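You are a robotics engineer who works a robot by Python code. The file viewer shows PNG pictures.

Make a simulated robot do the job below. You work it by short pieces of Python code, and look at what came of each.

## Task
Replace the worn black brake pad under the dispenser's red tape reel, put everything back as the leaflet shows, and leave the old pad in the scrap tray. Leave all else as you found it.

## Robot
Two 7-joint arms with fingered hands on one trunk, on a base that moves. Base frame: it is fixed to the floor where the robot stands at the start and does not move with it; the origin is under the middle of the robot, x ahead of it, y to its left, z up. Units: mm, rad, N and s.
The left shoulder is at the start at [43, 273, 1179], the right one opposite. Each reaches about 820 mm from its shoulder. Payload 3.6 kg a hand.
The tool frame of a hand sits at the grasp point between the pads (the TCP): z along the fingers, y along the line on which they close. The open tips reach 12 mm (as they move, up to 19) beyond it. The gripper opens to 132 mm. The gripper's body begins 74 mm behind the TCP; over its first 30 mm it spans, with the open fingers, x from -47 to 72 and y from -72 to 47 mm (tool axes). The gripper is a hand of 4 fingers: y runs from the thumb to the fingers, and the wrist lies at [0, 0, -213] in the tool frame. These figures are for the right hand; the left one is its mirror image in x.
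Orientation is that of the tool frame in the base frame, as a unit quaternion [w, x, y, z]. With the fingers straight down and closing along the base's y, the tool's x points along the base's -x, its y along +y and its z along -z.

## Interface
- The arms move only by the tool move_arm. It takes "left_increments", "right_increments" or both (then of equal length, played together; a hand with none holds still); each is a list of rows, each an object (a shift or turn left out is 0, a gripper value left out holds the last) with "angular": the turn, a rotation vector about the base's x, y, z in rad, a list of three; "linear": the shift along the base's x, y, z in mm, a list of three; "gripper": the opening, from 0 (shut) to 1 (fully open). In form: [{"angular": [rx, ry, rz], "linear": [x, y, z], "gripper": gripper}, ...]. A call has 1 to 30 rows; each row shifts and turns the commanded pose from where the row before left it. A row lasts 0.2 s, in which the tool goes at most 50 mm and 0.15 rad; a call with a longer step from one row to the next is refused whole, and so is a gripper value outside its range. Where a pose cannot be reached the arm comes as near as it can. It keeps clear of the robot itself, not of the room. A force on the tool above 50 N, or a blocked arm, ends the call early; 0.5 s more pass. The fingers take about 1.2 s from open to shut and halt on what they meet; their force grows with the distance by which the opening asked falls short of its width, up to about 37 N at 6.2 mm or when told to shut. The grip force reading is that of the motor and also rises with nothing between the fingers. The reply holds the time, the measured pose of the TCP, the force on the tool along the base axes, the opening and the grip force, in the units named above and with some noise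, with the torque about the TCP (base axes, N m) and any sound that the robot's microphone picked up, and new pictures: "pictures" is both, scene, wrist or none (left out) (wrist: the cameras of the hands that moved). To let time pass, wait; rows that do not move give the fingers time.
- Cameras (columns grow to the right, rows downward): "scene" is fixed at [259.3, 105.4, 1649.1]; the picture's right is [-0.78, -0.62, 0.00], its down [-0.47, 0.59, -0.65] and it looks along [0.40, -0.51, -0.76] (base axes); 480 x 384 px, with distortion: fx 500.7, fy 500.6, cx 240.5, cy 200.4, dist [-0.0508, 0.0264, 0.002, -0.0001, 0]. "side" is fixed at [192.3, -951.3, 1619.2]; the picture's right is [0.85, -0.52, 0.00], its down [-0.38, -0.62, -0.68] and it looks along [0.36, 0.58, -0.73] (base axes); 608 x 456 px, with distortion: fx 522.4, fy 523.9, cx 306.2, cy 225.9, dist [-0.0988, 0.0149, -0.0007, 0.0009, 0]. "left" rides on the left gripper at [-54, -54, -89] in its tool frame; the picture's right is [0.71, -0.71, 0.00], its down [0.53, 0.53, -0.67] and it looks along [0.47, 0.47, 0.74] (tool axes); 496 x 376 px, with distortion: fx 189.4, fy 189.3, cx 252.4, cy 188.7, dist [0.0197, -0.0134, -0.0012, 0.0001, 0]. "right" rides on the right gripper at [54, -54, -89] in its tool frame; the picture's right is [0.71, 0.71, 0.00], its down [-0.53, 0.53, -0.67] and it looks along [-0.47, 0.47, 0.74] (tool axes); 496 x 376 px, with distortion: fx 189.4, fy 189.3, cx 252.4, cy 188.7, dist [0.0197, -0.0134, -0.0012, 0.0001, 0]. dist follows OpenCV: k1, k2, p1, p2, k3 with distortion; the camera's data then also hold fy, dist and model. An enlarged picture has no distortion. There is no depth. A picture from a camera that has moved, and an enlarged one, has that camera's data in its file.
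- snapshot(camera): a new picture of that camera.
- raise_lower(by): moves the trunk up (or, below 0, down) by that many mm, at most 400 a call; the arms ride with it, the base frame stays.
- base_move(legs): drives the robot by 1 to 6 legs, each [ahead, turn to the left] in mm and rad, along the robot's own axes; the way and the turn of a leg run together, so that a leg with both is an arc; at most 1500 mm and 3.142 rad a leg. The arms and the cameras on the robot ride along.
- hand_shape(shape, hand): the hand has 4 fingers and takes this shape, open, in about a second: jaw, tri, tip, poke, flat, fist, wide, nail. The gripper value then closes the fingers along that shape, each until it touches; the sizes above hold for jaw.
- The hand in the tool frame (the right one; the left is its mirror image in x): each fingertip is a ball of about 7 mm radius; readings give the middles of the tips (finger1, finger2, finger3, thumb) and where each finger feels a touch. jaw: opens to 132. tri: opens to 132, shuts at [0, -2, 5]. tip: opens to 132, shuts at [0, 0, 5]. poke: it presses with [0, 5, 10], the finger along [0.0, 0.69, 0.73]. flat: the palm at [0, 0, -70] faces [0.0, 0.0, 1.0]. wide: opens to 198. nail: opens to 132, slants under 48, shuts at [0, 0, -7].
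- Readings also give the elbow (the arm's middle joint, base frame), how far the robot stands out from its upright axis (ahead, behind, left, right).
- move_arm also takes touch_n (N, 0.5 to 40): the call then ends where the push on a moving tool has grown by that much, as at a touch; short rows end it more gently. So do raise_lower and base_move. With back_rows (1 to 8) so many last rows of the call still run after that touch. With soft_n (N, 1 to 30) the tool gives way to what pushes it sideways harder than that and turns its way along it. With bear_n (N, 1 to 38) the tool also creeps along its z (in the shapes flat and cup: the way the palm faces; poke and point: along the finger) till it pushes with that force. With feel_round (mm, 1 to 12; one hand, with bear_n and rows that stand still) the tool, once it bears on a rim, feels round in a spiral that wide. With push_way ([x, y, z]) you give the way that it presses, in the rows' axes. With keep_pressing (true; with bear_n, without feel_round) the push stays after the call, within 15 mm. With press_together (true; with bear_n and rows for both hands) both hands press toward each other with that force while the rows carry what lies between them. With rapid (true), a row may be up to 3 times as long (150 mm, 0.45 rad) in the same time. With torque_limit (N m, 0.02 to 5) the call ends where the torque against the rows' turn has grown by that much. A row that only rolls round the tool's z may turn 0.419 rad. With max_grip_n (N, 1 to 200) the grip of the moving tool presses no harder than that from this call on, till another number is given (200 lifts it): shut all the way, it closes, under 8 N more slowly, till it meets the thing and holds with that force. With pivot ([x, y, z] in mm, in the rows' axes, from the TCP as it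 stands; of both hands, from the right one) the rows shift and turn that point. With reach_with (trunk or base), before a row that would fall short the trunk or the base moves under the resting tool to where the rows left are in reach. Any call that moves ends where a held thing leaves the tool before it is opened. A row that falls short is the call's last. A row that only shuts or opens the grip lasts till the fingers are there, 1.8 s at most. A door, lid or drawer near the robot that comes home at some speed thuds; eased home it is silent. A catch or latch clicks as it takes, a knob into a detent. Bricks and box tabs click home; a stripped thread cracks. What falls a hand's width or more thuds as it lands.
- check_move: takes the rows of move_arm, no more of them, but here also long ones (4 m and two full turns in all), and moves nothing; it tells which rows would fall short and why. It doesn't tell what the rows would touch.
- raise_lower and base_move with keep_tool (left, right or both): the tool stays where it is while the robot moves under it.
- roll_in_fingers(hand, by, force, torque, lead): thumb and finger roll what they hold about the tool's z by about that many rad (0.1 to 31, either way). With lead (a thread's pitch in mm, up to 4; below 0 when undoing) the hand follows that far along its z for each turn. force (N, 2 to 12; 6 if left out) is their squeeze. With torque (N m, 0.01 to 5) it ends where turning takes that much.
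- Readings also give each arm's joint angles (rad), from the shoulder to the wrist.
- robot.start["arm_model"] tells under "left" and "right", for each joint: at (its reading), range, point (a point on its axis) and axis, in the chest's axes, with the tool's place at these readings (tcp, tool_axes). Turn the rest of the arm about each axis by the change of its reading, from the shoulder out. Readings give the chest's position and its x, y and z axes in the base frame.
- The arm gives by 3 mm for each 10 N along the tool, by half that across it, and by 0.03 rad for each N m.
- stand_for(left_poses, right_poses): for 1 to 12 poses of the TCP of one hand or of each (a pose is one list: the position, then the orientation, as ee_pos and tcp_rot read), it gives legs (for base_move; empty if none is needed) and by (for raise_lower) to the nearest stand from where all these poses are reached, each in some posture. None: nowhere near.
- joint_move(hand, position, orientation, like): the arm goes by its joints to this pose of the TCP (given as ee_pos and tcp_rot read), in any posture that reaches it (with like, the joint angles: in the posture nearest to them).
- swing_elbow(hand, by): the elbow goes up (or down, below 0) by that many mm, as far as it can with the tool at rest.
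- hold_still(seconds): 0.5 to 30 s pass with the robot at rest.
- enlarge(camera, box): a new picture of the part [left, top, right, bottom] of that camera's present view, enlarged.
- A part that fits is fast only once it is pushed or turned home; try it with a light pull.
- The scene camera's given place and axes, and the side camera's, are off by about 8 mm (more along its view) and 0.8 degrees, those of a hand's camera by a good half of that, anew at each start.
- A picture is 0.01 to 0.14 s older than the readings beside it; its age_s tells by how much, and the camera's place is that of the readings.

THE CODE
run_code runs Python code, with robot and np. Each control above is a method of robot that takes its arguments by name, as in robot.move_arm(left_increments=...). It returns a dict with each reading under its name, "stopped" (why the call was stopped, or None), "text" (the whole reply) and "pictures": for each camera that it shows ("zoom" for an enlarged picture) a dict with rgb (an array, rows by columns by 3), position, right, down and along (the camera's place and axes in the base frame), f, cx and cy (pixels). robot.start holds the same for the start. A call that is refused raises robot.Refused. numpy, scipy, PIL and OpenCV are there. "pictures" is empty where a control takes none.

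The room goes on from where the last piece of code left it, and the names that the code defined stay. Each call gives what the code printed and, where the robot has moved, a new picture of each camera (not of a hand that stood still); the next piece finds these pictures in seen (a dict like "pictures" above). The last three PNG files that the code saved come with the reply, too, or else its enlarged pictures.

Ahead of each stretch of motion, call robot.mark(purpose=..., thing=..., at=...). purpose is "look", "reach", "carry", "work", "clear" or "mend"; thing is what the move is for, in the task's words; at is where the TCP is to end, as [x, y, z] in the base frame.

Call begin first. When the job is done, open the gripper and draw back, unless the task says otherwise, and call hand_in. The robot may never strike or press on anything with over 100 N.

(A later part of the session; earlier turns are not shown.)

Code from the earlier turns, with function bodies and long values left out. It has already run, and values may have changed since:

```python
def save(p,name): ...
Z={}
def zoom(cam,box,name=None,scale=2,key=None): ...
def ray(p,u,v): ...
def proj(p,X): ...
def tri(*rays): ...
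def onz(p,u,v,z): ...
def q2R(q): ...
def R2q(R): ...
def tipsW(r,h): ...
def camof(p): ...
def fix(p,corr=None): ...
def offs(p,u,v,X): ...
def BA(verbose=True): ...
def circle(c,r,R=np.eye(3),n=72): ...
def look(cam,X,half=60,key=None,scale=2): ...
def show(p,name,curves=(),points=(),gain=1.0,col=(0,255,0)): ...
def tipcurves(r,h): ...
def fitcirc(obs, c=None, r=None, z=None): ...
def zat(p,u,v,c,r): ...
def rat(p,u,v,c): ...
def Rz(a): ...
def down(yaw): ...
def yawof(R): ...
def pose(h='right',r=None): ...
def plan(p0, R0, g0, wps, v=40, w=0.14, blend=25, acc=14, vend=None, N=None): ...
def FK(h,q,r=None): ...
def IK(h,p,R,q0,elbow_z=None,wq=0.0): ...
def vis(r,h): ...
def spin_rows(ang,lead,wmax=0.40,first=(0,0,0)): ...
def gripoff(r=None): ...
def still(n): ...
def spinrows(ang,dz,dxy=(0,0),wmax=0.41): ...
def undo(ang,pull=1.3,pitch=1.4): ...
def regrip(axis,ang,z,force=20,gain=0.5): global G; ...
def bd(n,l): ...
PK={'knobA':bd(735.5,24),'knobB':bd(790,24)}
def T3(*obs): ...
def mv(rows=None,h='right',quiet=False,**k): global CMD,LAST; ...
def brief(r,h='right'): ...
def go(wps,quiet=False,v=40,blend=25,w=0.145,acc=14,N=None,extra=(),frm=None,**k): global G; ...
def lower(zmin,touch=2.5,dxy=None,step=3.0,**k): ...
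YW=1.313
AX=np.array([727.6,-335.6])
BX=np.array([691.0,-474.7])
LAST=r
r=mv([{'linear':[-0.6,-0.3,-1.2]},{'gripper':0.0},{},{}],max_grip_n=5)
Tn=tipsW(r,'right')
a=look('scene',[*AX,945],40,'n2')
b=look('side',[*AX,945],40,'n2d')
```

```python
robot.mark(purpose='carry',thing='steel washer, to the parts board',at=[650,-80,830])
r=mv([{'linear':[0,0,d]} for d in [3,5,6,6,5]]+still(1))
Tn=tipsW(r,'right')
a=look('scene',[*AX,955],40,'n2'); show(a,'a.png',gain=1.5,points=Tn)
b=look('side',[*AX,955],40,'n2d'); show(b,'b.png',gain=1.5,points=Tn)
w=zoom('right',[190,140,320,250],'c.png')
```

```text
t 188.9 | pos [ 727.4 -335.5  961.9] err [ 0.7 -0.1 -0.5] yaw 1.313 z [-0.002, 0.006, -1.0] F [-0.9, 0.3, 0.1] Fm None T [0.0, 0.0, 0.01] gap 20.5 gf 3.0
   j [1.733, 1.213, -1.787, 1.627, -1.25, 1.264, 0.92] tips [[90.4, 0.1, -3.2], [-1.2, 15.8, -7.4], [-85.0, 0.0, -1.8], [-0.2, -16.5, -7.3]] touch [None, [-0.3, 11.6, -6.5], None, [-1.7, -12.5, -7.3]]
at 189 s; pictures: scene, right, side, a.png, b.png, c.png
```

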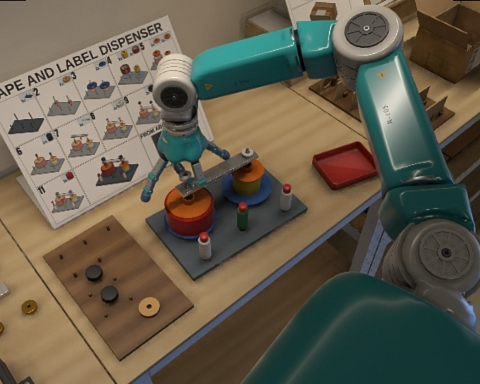

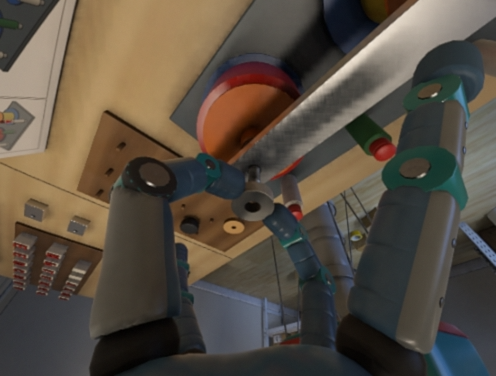

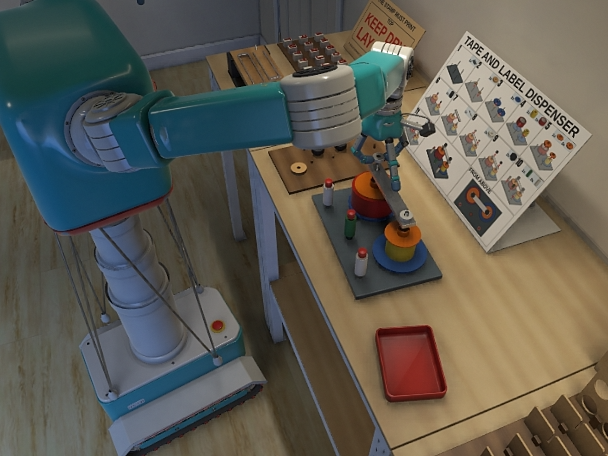

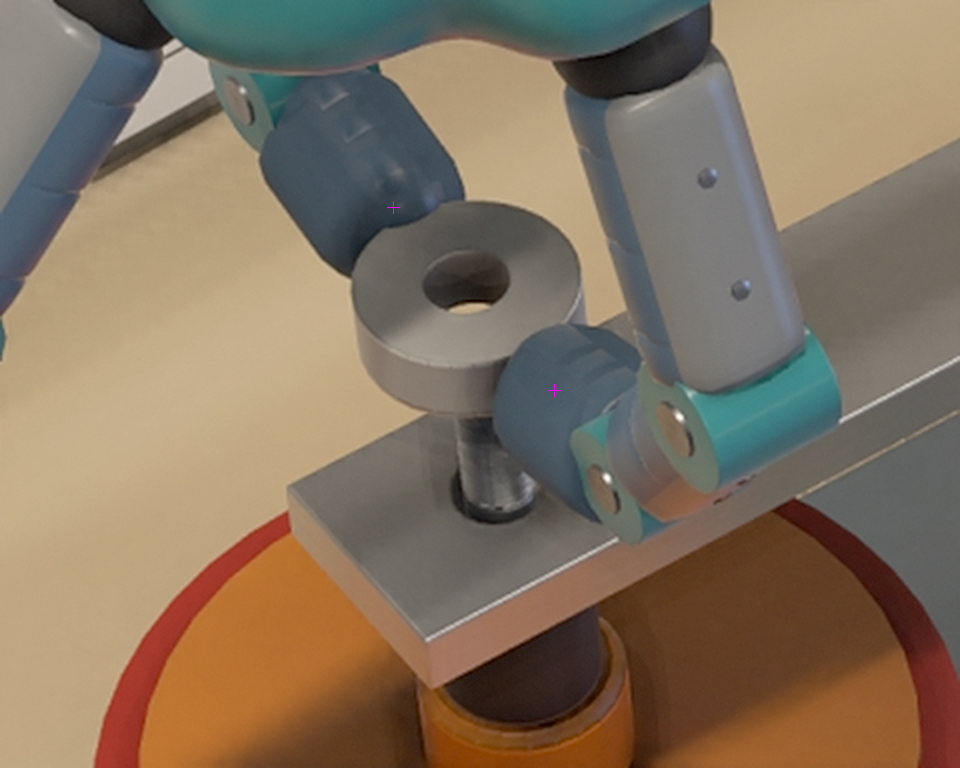

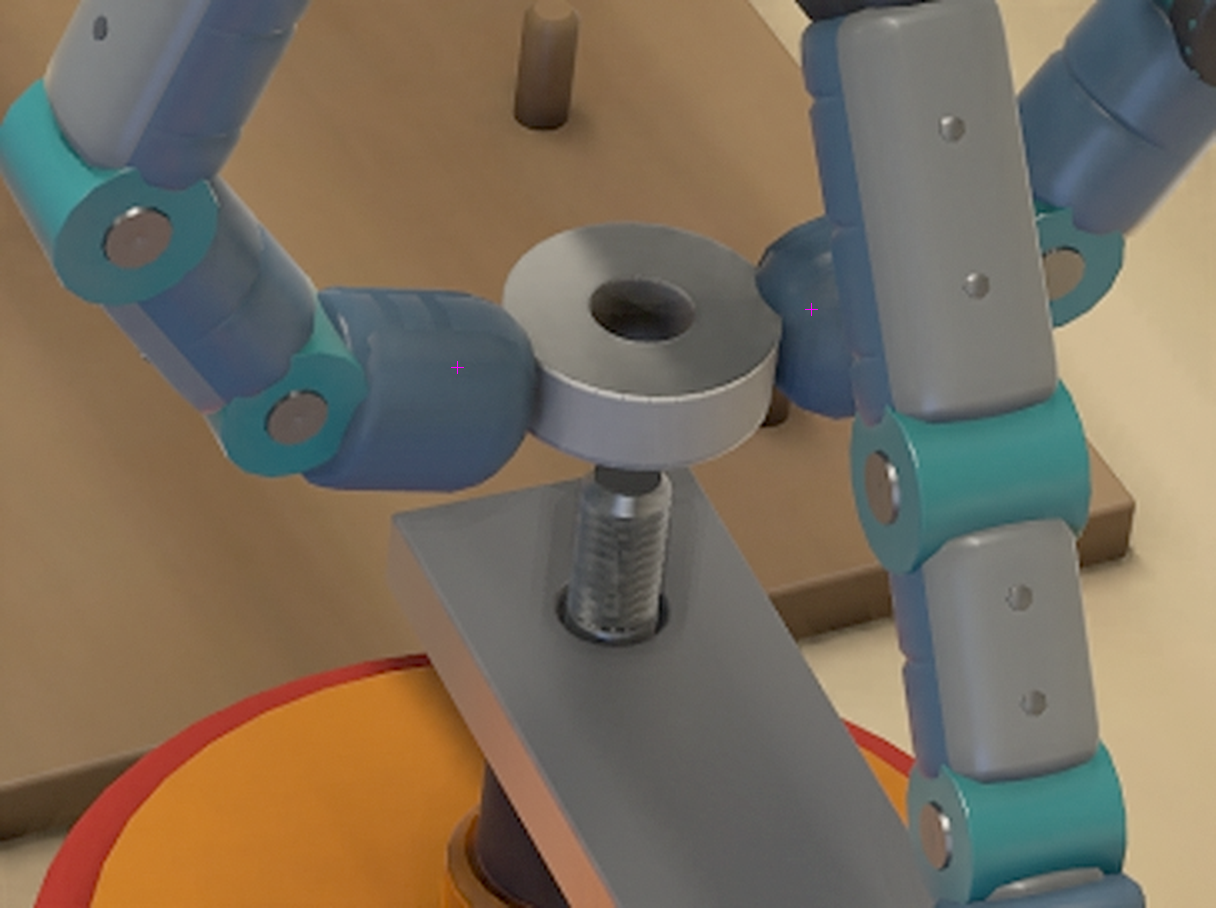

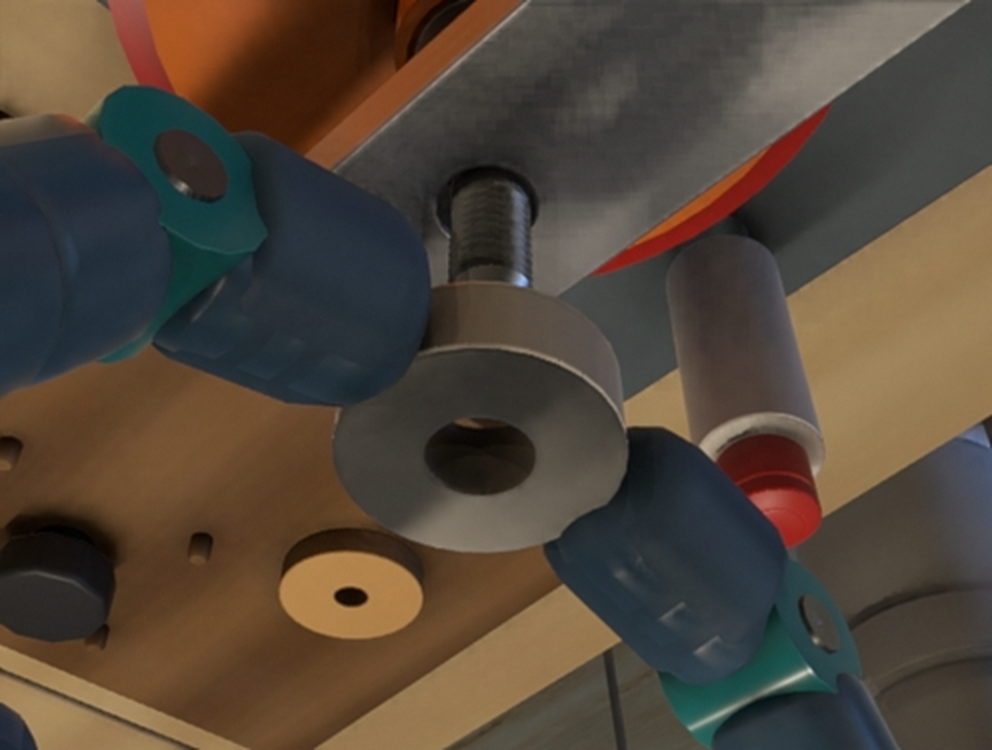

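```python
p,R=pose(); Xw,_=T3((Z['n2'],466,283),(Z['n2d'],642,310)); offW=R.T@(Xw-p); print('washer top',Xw,'in tool',offW)
t=bd(642,55); YA=1.03
robot.mark(purpose='carry',thing='steel washer, to the parts board',at=[*map(float,t),828])
r=go([([p[0],p[1],985],None),([t[0]+8,t[1]-15,975],down(YA)),([*t,842],None)],blend=[15,70],v=36)
r=lower(822,touch=2.0)
c_=[*t,835]
a=look('scene',c_,40); show(a,'a.png',gain=1.5)
b=look('side',c_,40); show(b,'b.png',gain=1.5)
```

```text
washer top [ 728.49 -334.62  971.67] in tool [-1.18 -0.79 -9.77]
t 192.6 | pos [641.7 -66.5 840.3] err [ 0.73 -0.54 -1.7 ] yaw 1.031 z [0.0, 0.0, -1.0] F [-0.4, 0.5, 0.5] Fm None T [-0.01, 0.04, 0.0] gap 20.5 gf 3.1
   j [1.735, 0.531, -1.869, 1.724, -1.442, 0.99, 1.998] tips [[87.3, 0.2, -3.1], [-1.2, 15.8, -7.4], [-86.1, 0.5, -2.8], [-0.2, -16.5, -7.3]] touch [None, [0.0, 11.0, -6.5], None, [-1.7, -11.3, -6.5]]
t 194.7 | pos [639.9 -66.7 826.9] err [0. 0. 0.] yaw 1.031 z [0.0, 0.0, -1.0] F [-0.1, 0.2, 1.7] Fm None T [0.01, -0.03, -0.01] gap 21.1 gf 2.9
   j [1.71, 0.515, -1.883, 1.709, -1.466, 0.972, 2.004] tips [[87.3, 0.2, -3.1], [-1.2, 15.8, -7.4], [-86.1, 0.5, -2.8], [-0.2, -16.5, -7.3]] touch [None, [0.3, 10.6, -6.8], None, [-1.1, -13.8, -6.4]]
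   STOP stopped in row 7 (right hand): the force on the tool changed by as much as was asked; the commanded pose now lies on the row's line, as far along as the tool got
at 195 s; pictures: scene, right, side, a.png, b.png
```

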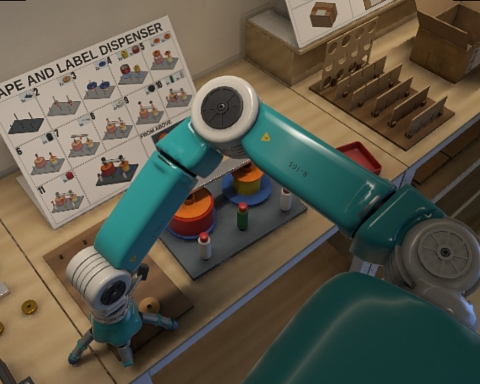

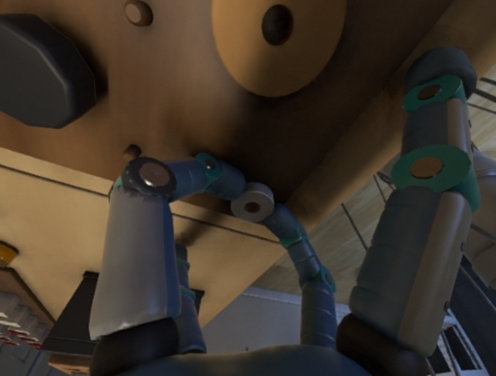

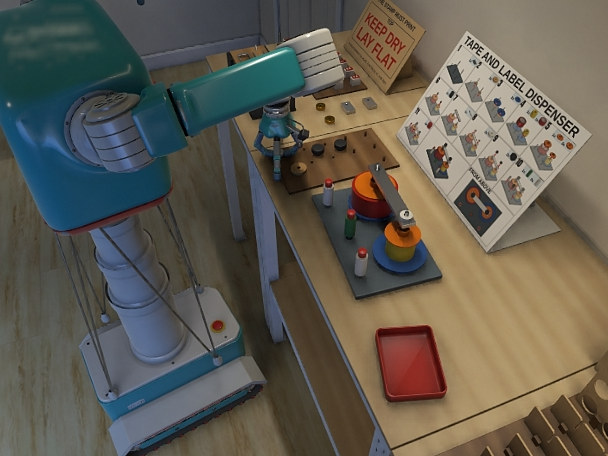

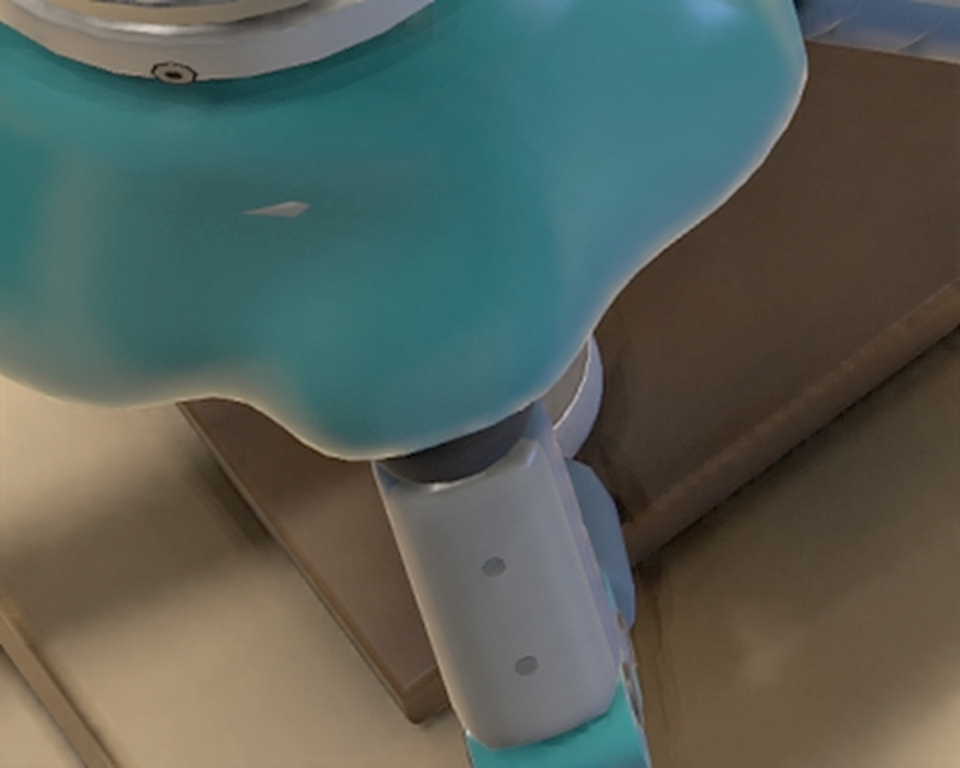

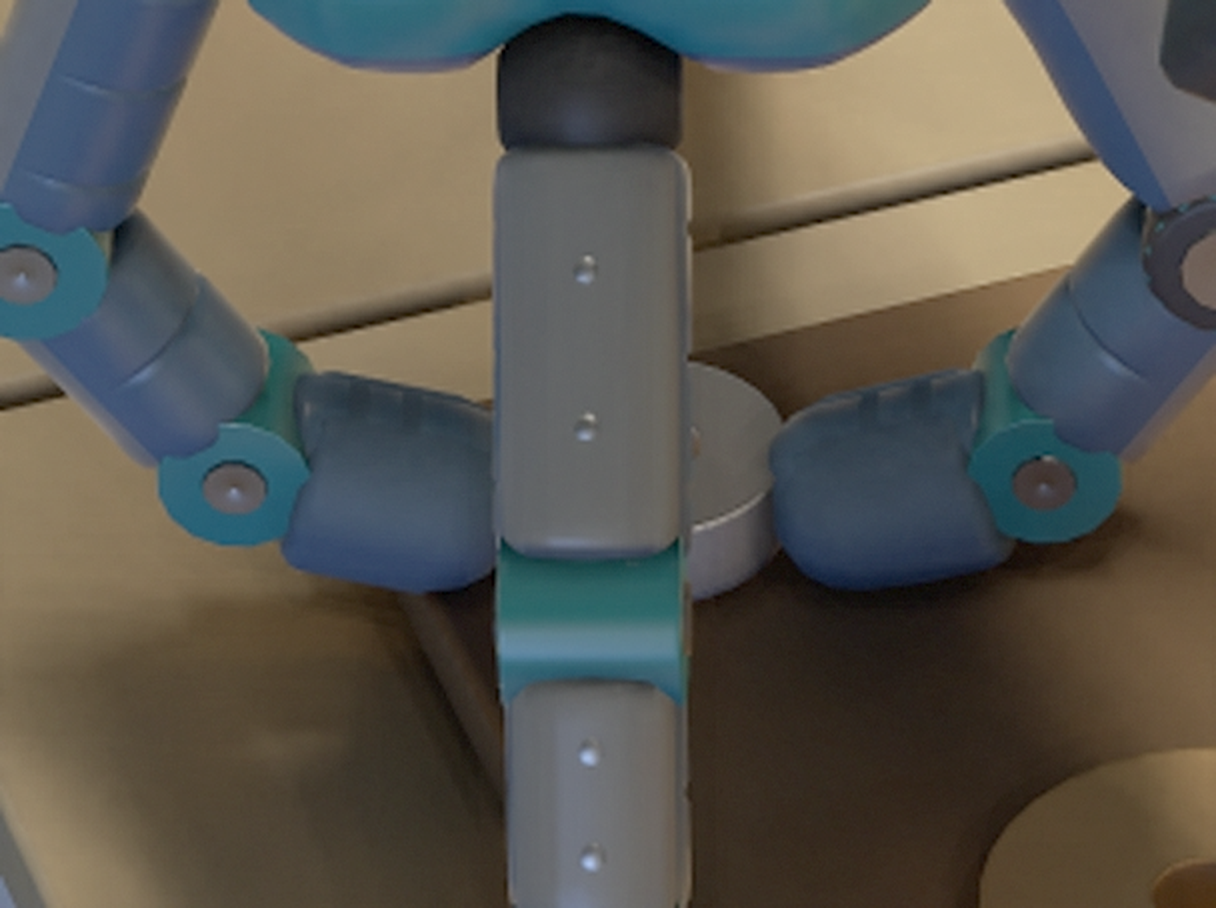

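```python
p,R=pose(); PK['washA_tcp']=p.copy()
robot.mark(purpose='clear',thing='steel washer on the parts board',at=[float(p[0]),float(p[1]),870])
r=mv([{'gripper':34/132},{}]); G=34/132
robot.mark(purpose='reach',thing='steel washer over the yellow label reel',at=[*map(float,BX),939])
r=go([([p[0],p[1],870],None),([p[0]+10,p[1]-40,985],None),([*BX,990],down(YW)),([*BX,950],None,None,20)],blend=[10,60,25])
r=lower(938.8,touch=2.0,step=4,dxy=(BX-pose()[0][:2])*0.5)
Tn=tipsW(r,'right')
a=look('scene',[*BX,945],40,'n2'); show(a,'a.png',gain=1.5,points=Tn)
w=zoom('right',[190,140,320,250],'c.png')
b=look('scene',[*PK['washA_tcp'][:2],835],40,'wA'); show(b,'b.png',gain=1.5,points=[[*PK['washA_tcp'][:2],835.5]])
```

```text
t 197.1 | pos [639.6 -66.6 827.2] err [-0.3  0.1  0.3] yaw 1.031 z [0.0, 0.0, -1.0] F [0.7, -0.4, 2.6] Fm [0.15, -0.04, 1.29] T [-0.02, -0.04, -0.02] gap 33.9 gf 0.1
   j [1.712, 0.515, -1.883, 1.712, -1.468, 0.972, 2.007] tips [[91.8, 0.2, -5.5], [-0.3, 22.1, -6.9], [-92.2, -0.4, -5.7], [-0.1, -23.7, -6.7]] touch [None, None, None, [-0.4, -21.4, -0.1]]
t 200.9 | pos [ 691.4 -475.   946.6] err [ 0.4 -0.3 -3.4] yaw 1.313 z [-0.004, -0.001, -1.0] F [0.3, 0.4, -0.6] Fm None T [-0.04, 0.0, 0.0] gap 34.0 gf 0.0
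   j [1.669, 1.482, -1.855, 1.595, -1.26, 1.243, 0.599] tips [[91.8, 0.2, -5.5], [-0.3, 22.1, -6.9], [-92.2, -0.4, -5.7], [-0.1, -23.7, -6.7]] touch None
t 201.9 | pos [ 691.4 -472.9  940.3] err [ 0.6   1.65 -1.9 ] yaw 1.311 z [-0.006, 0.001, -1.0] F [0.0, 0.2, -0.6] Fm None T [0.03, 0.0, 0.02] gap 34.0 gf 0.0
   j [1.655, 1.478, -1.857, 1.6, -1.267, 1.225, 0.606] tips [[91.8, 0.2, -5.5], [-0.3, 22.1, -6.9], [-92.2, -0.4, -5.7], [-0.1, -23.7, -6.7]] touch None
at 202 s; pictures: scene, right, side, a.png, c.png, b.png
```

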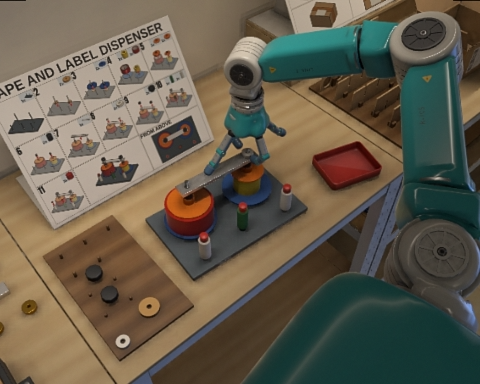

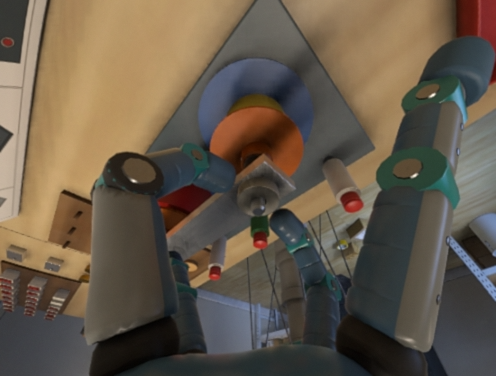

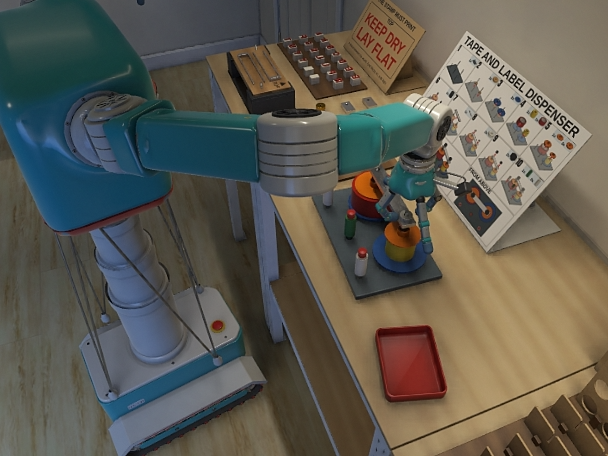

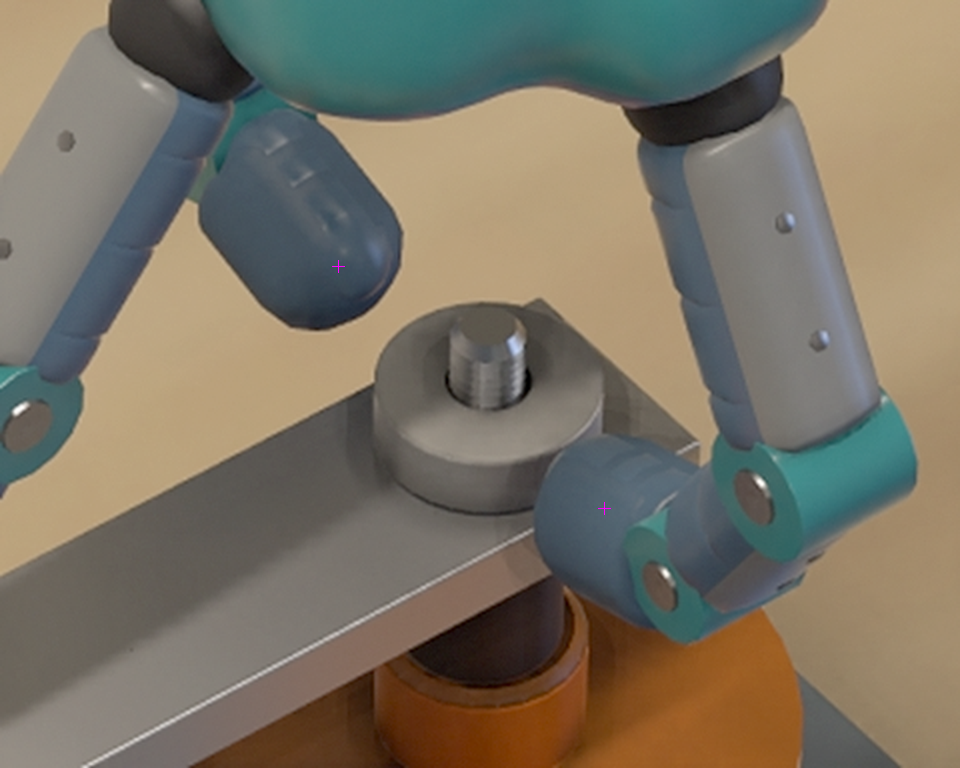

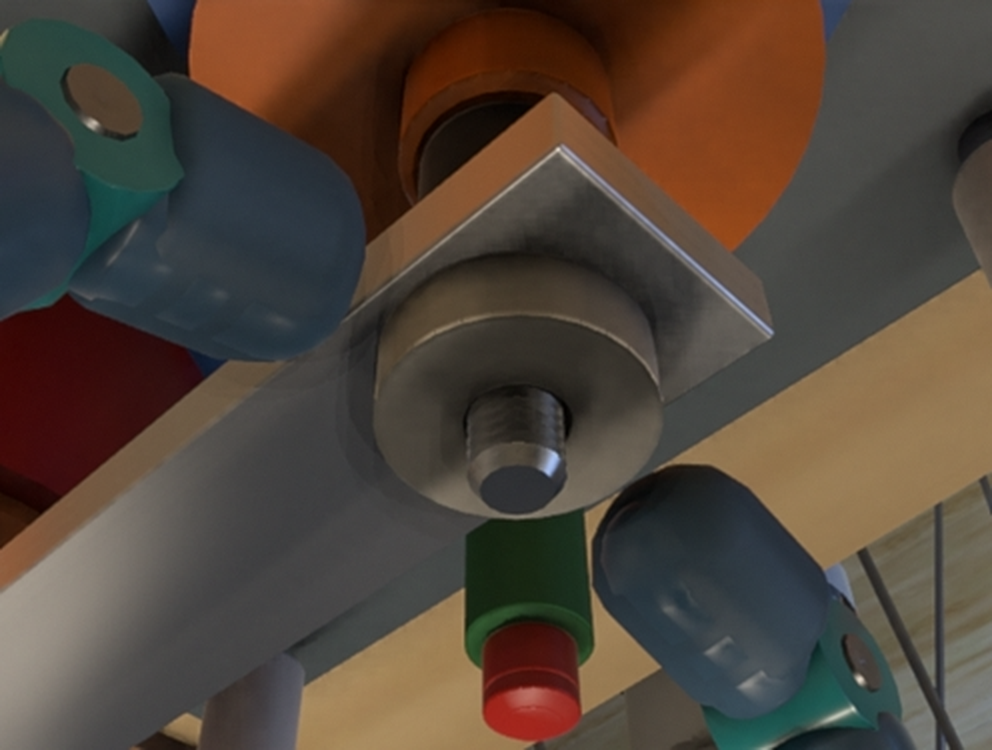

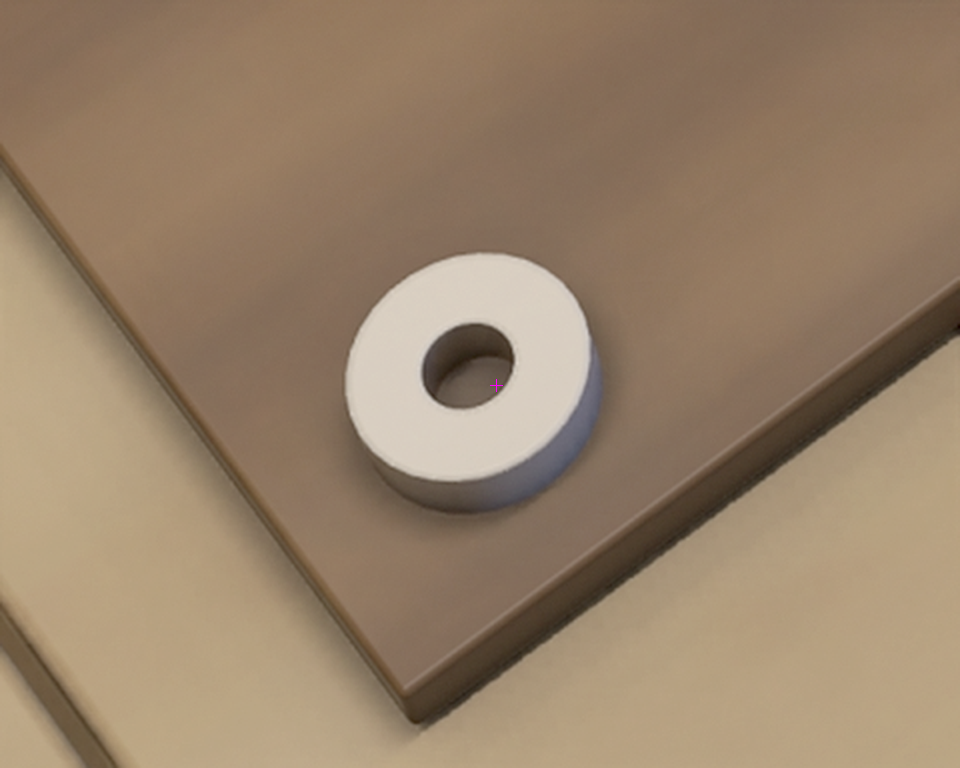

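```python
r=mv([{'linear':[-0.4,-1.5,-0.8]},{},{'gripper':18/132},{},{}],max_grip_n=5); G=18/132
Tn=tipsW(r,'right')
a=look('scene',[*BX,945],40,'n2'); show(a,'a.png',gain=1.5,points=Tn)
w=zoom('right',[190,140,320,250],'c.png')
```

```text
t 204.0 | pos [ 691.4 -475.1  942.1] err [1.   0.95 0.7 ] yaw 1.313 z [0.001, 0.006, -1.0] F [-2.1, -0.7, 9.4] Fm [-0.7, -0.3, 1.5] T [0.4, -0.12, -0.02] gap 20.6 gf 5.5
   j [1.653, 1.489, -1.854, 1.599, -1.26, 1.223, 0.59] tips [[86.5, -0.3, -2.3], [0.2, 14.7, -8.0], [-87.2, 0.2, -1.5], [0.6, -14.6, -8.8]] touch None
at 204 s; pictures: scene, right, side, a.png, c.png
```

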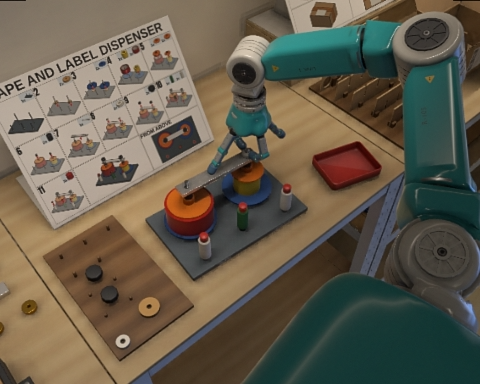

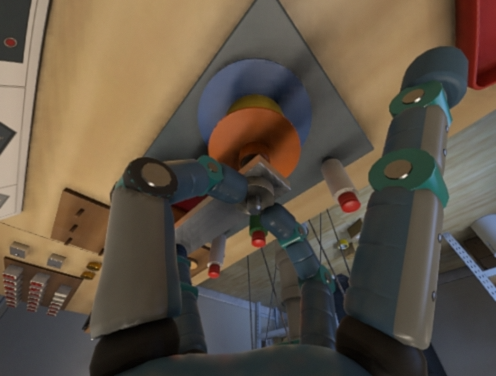

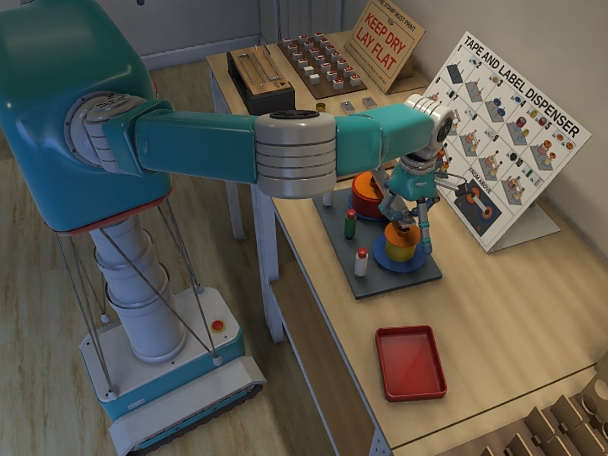

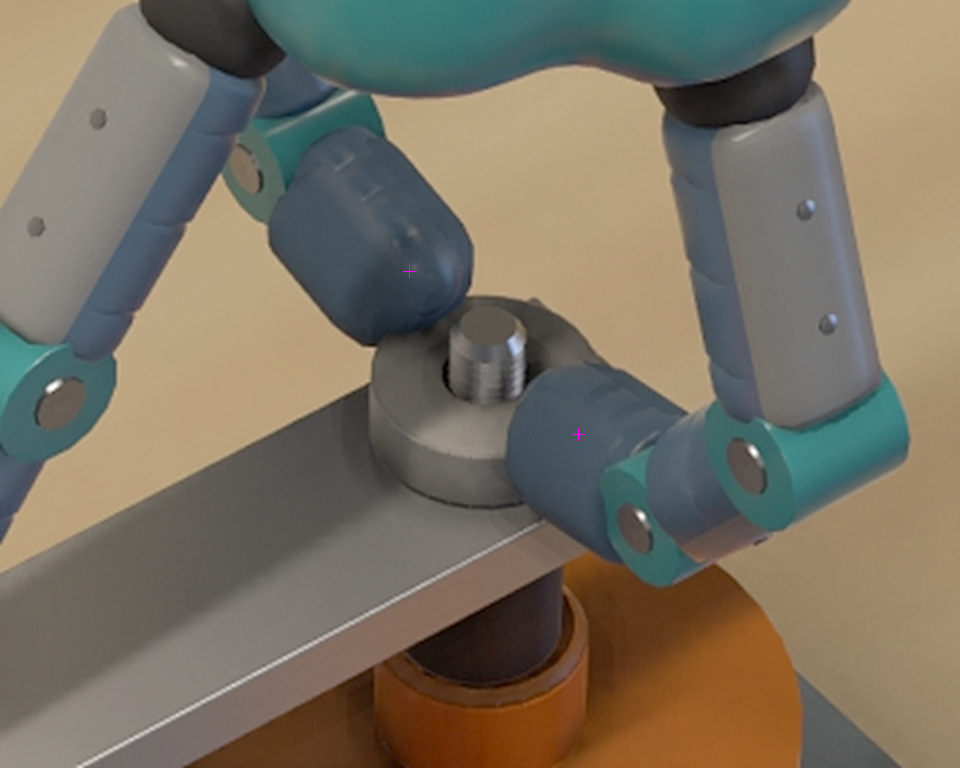

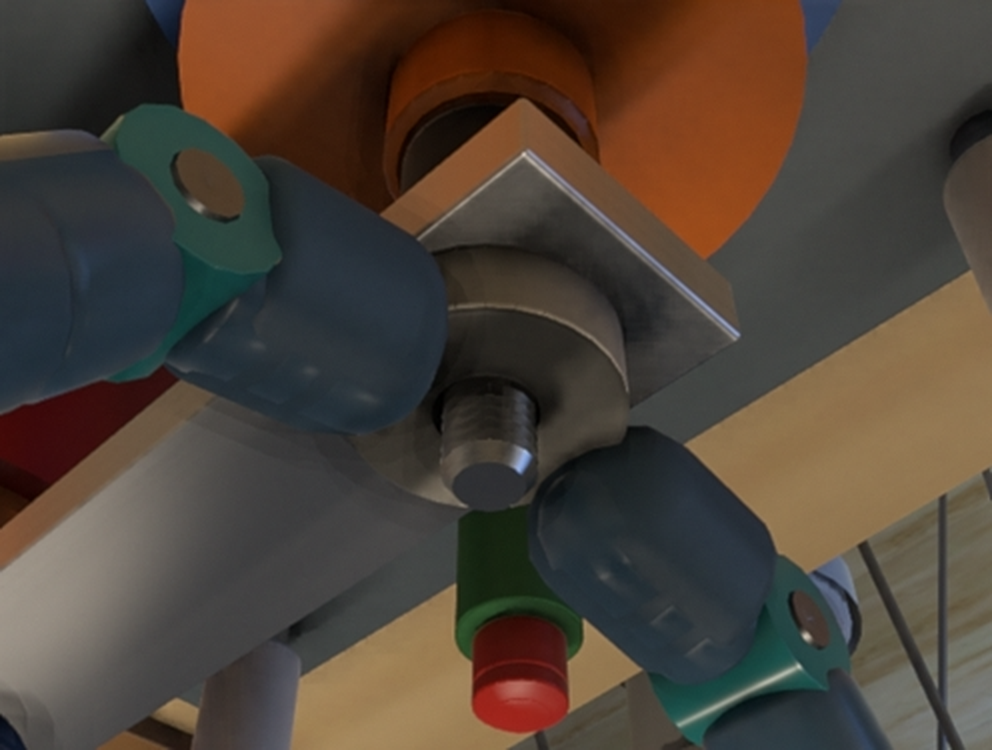

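```python
robot.mark(purpose='mend',thing='steel washer over the yellow label reel',at=[*map(float,BX),938])
r=mv([{'gripper':34/132},{}],quiet=True); G=34/132
r=mv([{'angular':[0,0,-0.115]} for _ in range(4)])
p,R=pose(); d=np.array([*BX,937.8])-p
r=mv([{'linear':(d/2).tolist()}]*2+still(2),touch_n=3)
```

```text
t 207.2 | pos [ 691.4 -476.   941.2] err [ 1.    0.05 -0.2 ] yaw 0.851 z [-0.006, 0.004, -1.0] F [0.5, 0.1, -0.3] Fm None T [0.02, -0.02, -0.01] gap 33.9 gf 0.1
   j [1.658, 1.482, -1.864, 1.593, -1.255, 1.222, 1.049] tips [[90.2, 0.0, -5.2], [0.5, 23.7, -7.0], [-95.8, 0.2, -9.1], [0.3, -24.9, -7.1]] touch None
t 208.1 | pos [ 690.  -472.8  938.9] err [0.   1.95 0.9 ] yaw 0.856 z [-0.004, 0.005, -1.0] F [0.5, 0.1, 0.4] Fm [-0.31, 0.15, -0.31] T [0.03, -0.01, 0.03] gap 33.9 gf 0.2
   j [1.651, 1.482, -1.866, 1.604, -1.26, 1.213, 1.054] tips [[90.2, 0.0, -5.2], [0.5, 23.7, -7.0], [-95.8, 0.2, -9.1], [0.3, -24.9, -7.1]] touch None
at 208 s; pictures: scene, right, side
```

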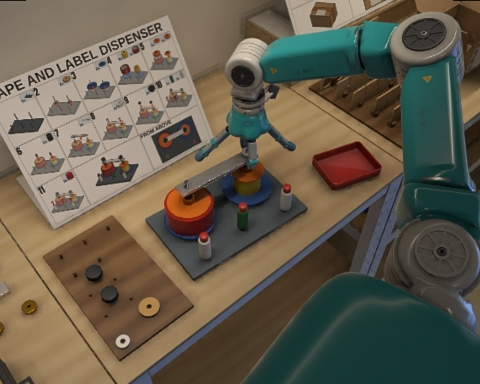

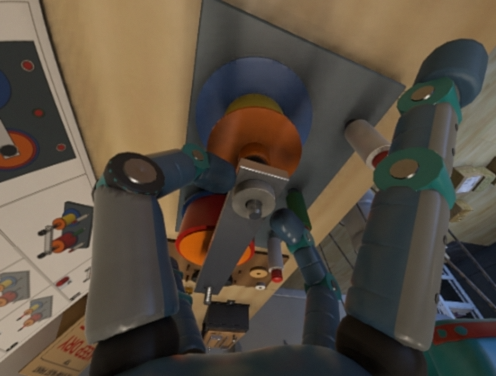

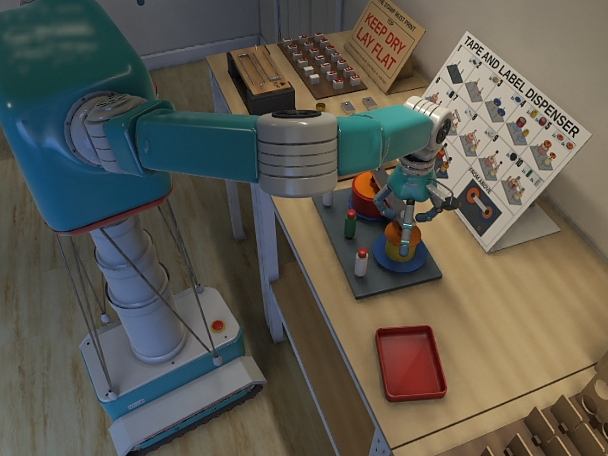

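```python
r=mv([{'linear':[0.7,-1.4,-0.9]},{}])
p,R=pose(); print(R.T@(np.array([*BX,938])-p))
assert p[2]<939.3
r=mv([{'gripper':0.0},{},{}],max_grip_n=5); G=0.0
Tn=tipsW(r,'right')
a=look('scene',[*BX,945],40,'n2'); show(a,'a.png',gain=1.5,points=Tn)
w=zoom('right',[190,140,320,250],'c.png')
```

```text
t 208.6 | pos [ 691.8 -473.9  935.5] err [ 1.1   2.25 -1.6 ] yaw 0.856 z [-0.004, 0.005, -1.0] F [0.5, -0.3, -0.1] Fm None T [0.02, -0.01, 0.04] gap 33.9 gf 0.1
   j [1.648, 1.477, -1.866, 1.595, -1.258, 1.21, 1.051] tips [[90.2, 0.0, -5.2], [0.5, 23.7, -7.0], [-95.8, 0.2, -9.1], [0.3, -24.9, -7.1]] touch None
[ 1.13  0.1  -2.5 ]
t 210.1 | pos [ 691.5 -474.8  936.8] err [ 0.8   1.35 -0.3 ] yaw 0.856 z [-0.003, 0.007, -1.0] F [2.0, 0.3, 0.4] Fm [0.04, 0.1, 1.36] T [-0.02, 0.1, 0.04] gap 23.8 gf 4.6
   j [1.649, 1.478, -1.864, 1.595, -1.258, 1.21, 1.049] tips [[82.5, 0.0, -0.3], [0.4, 15.9, -9.6], [-83.8, 0.5, 0.0], [0.0, -19.1, -7.4]] touch [None, [-0.7, 12.1, -2.9], None, [3.9, -14.9, -0.6]]
at 211 s; pictures: scene, right, side, a.png, c.png
```

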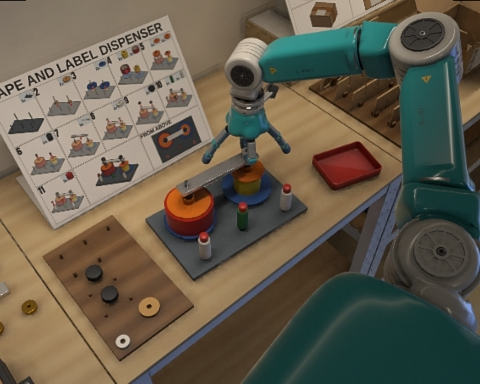

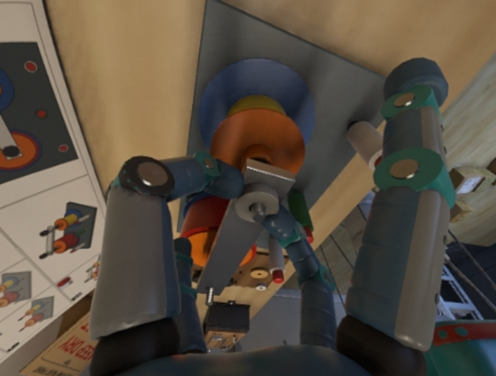

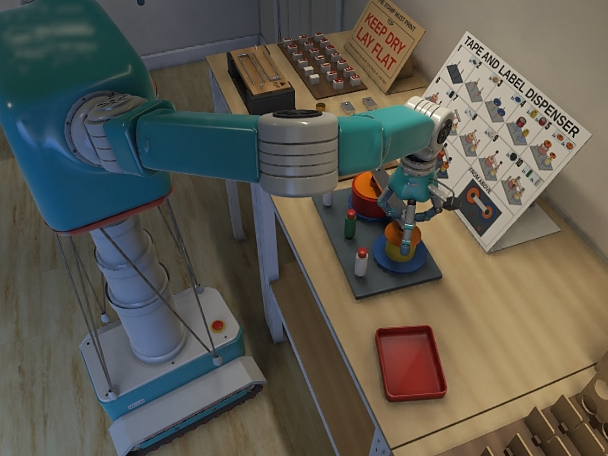

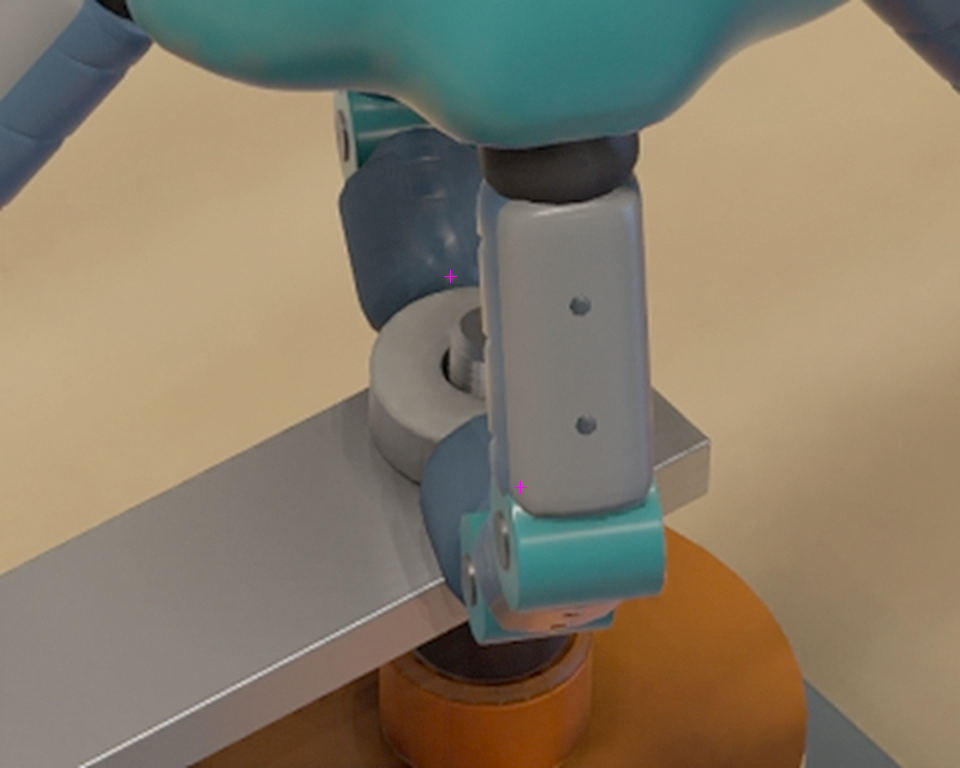

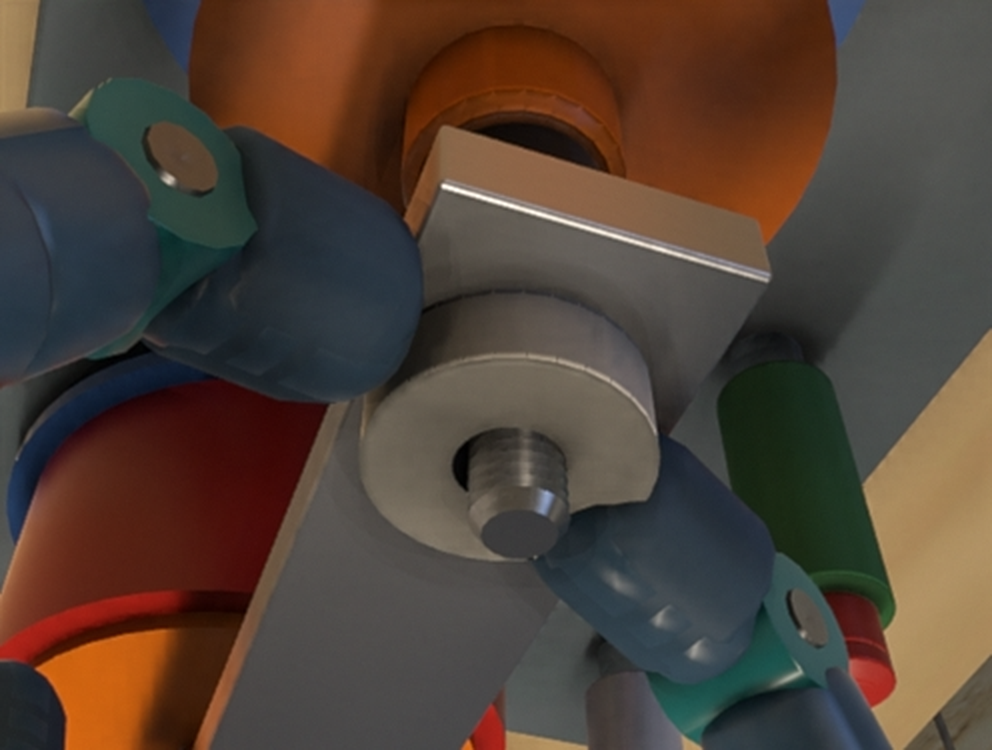

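```python
r=mv([{'linear':[0,0,1.0]},{'linear':[0,0,0.8]},{},{}])
w=zoom('right',[190,140,320,250],'a.png')
```

```text
t 211.8 | pos [ 690.7 -474.9  937.4] err [ 0.    1.25 -1.5 ] yaw 0.856 z [-0.004, 0.005, -1.0] F [-0.1, 1.1, 1.3] Fm [0.06, 0.21, 0.46] T [0.03, -0.03, 0.0] gap 15.8 gf 5.2
   j [1.651, 1.48, -1.864, 1.597, -1.258, 1.213, 1.051] tips [[80.3, 0.4, 2.2], [-0.3, 12.0, -8.4], [-79.9, 0.8, 1.9], [-0.7, -14.2, -7.6]] touch None
at 213 s; pictures: scene, right, side, a.png
```

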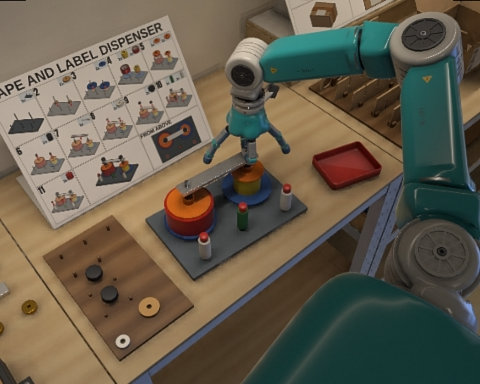

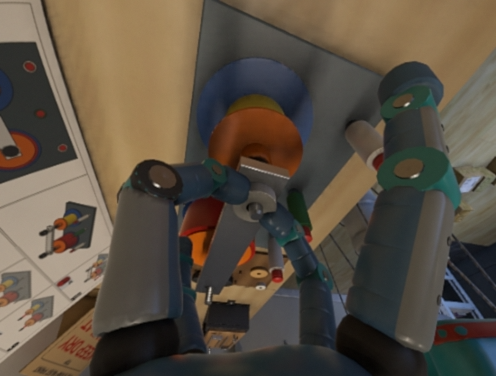

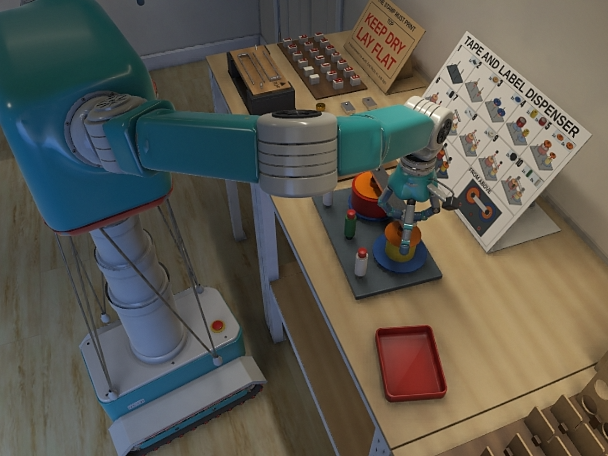

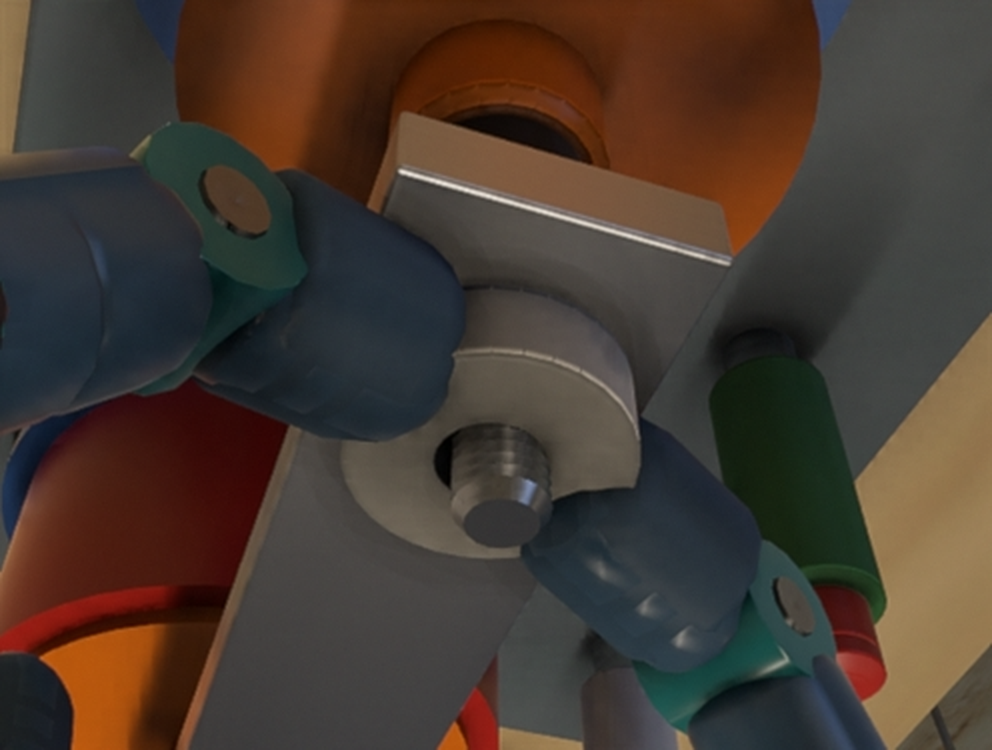

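```python
def hold(t=0.5):
    global LAST
    r=robot.hold_still(seconds=t); LAST=r; brief(r); return r
r=hold(0.5)
Tn=tipsW(r,'right')
a=look('scene',[*BX,945],30,'n2'); show(a,'a.png',gain=1.5,points=Tn)
b=look('side',[*BX,945],30,'n2d'); show(b,'b.png',gain=1.5,points=Tn)
w=zoom('right',[205,160,305,240],'c.png')
```

```text
t 213.6 | pos [ 690.7 -475.   937.3] err [ 0.    1.15 -1.6 ] yaw 0.856 z [-0.004, 0.005, -1.0] F [-0.2, 0.5, 1.3] Fm [-0.48, 0.09, 0.19] T [-0.03, -0.04, 0.0] gap 15.4 gf 5.0
   j [1.651, 1.48, -1.864, 1.597, -1.258, 1.213, 1.051] tips [[78.5, 0.3, 2.5], [-0.1, 11.2, -8.4], [-78.7, 0.0, 1.7], [-0.8, -13.2, -7.6]] touch None
at 214 s; pictures: scene, side, a.png, b.png, c.png
```

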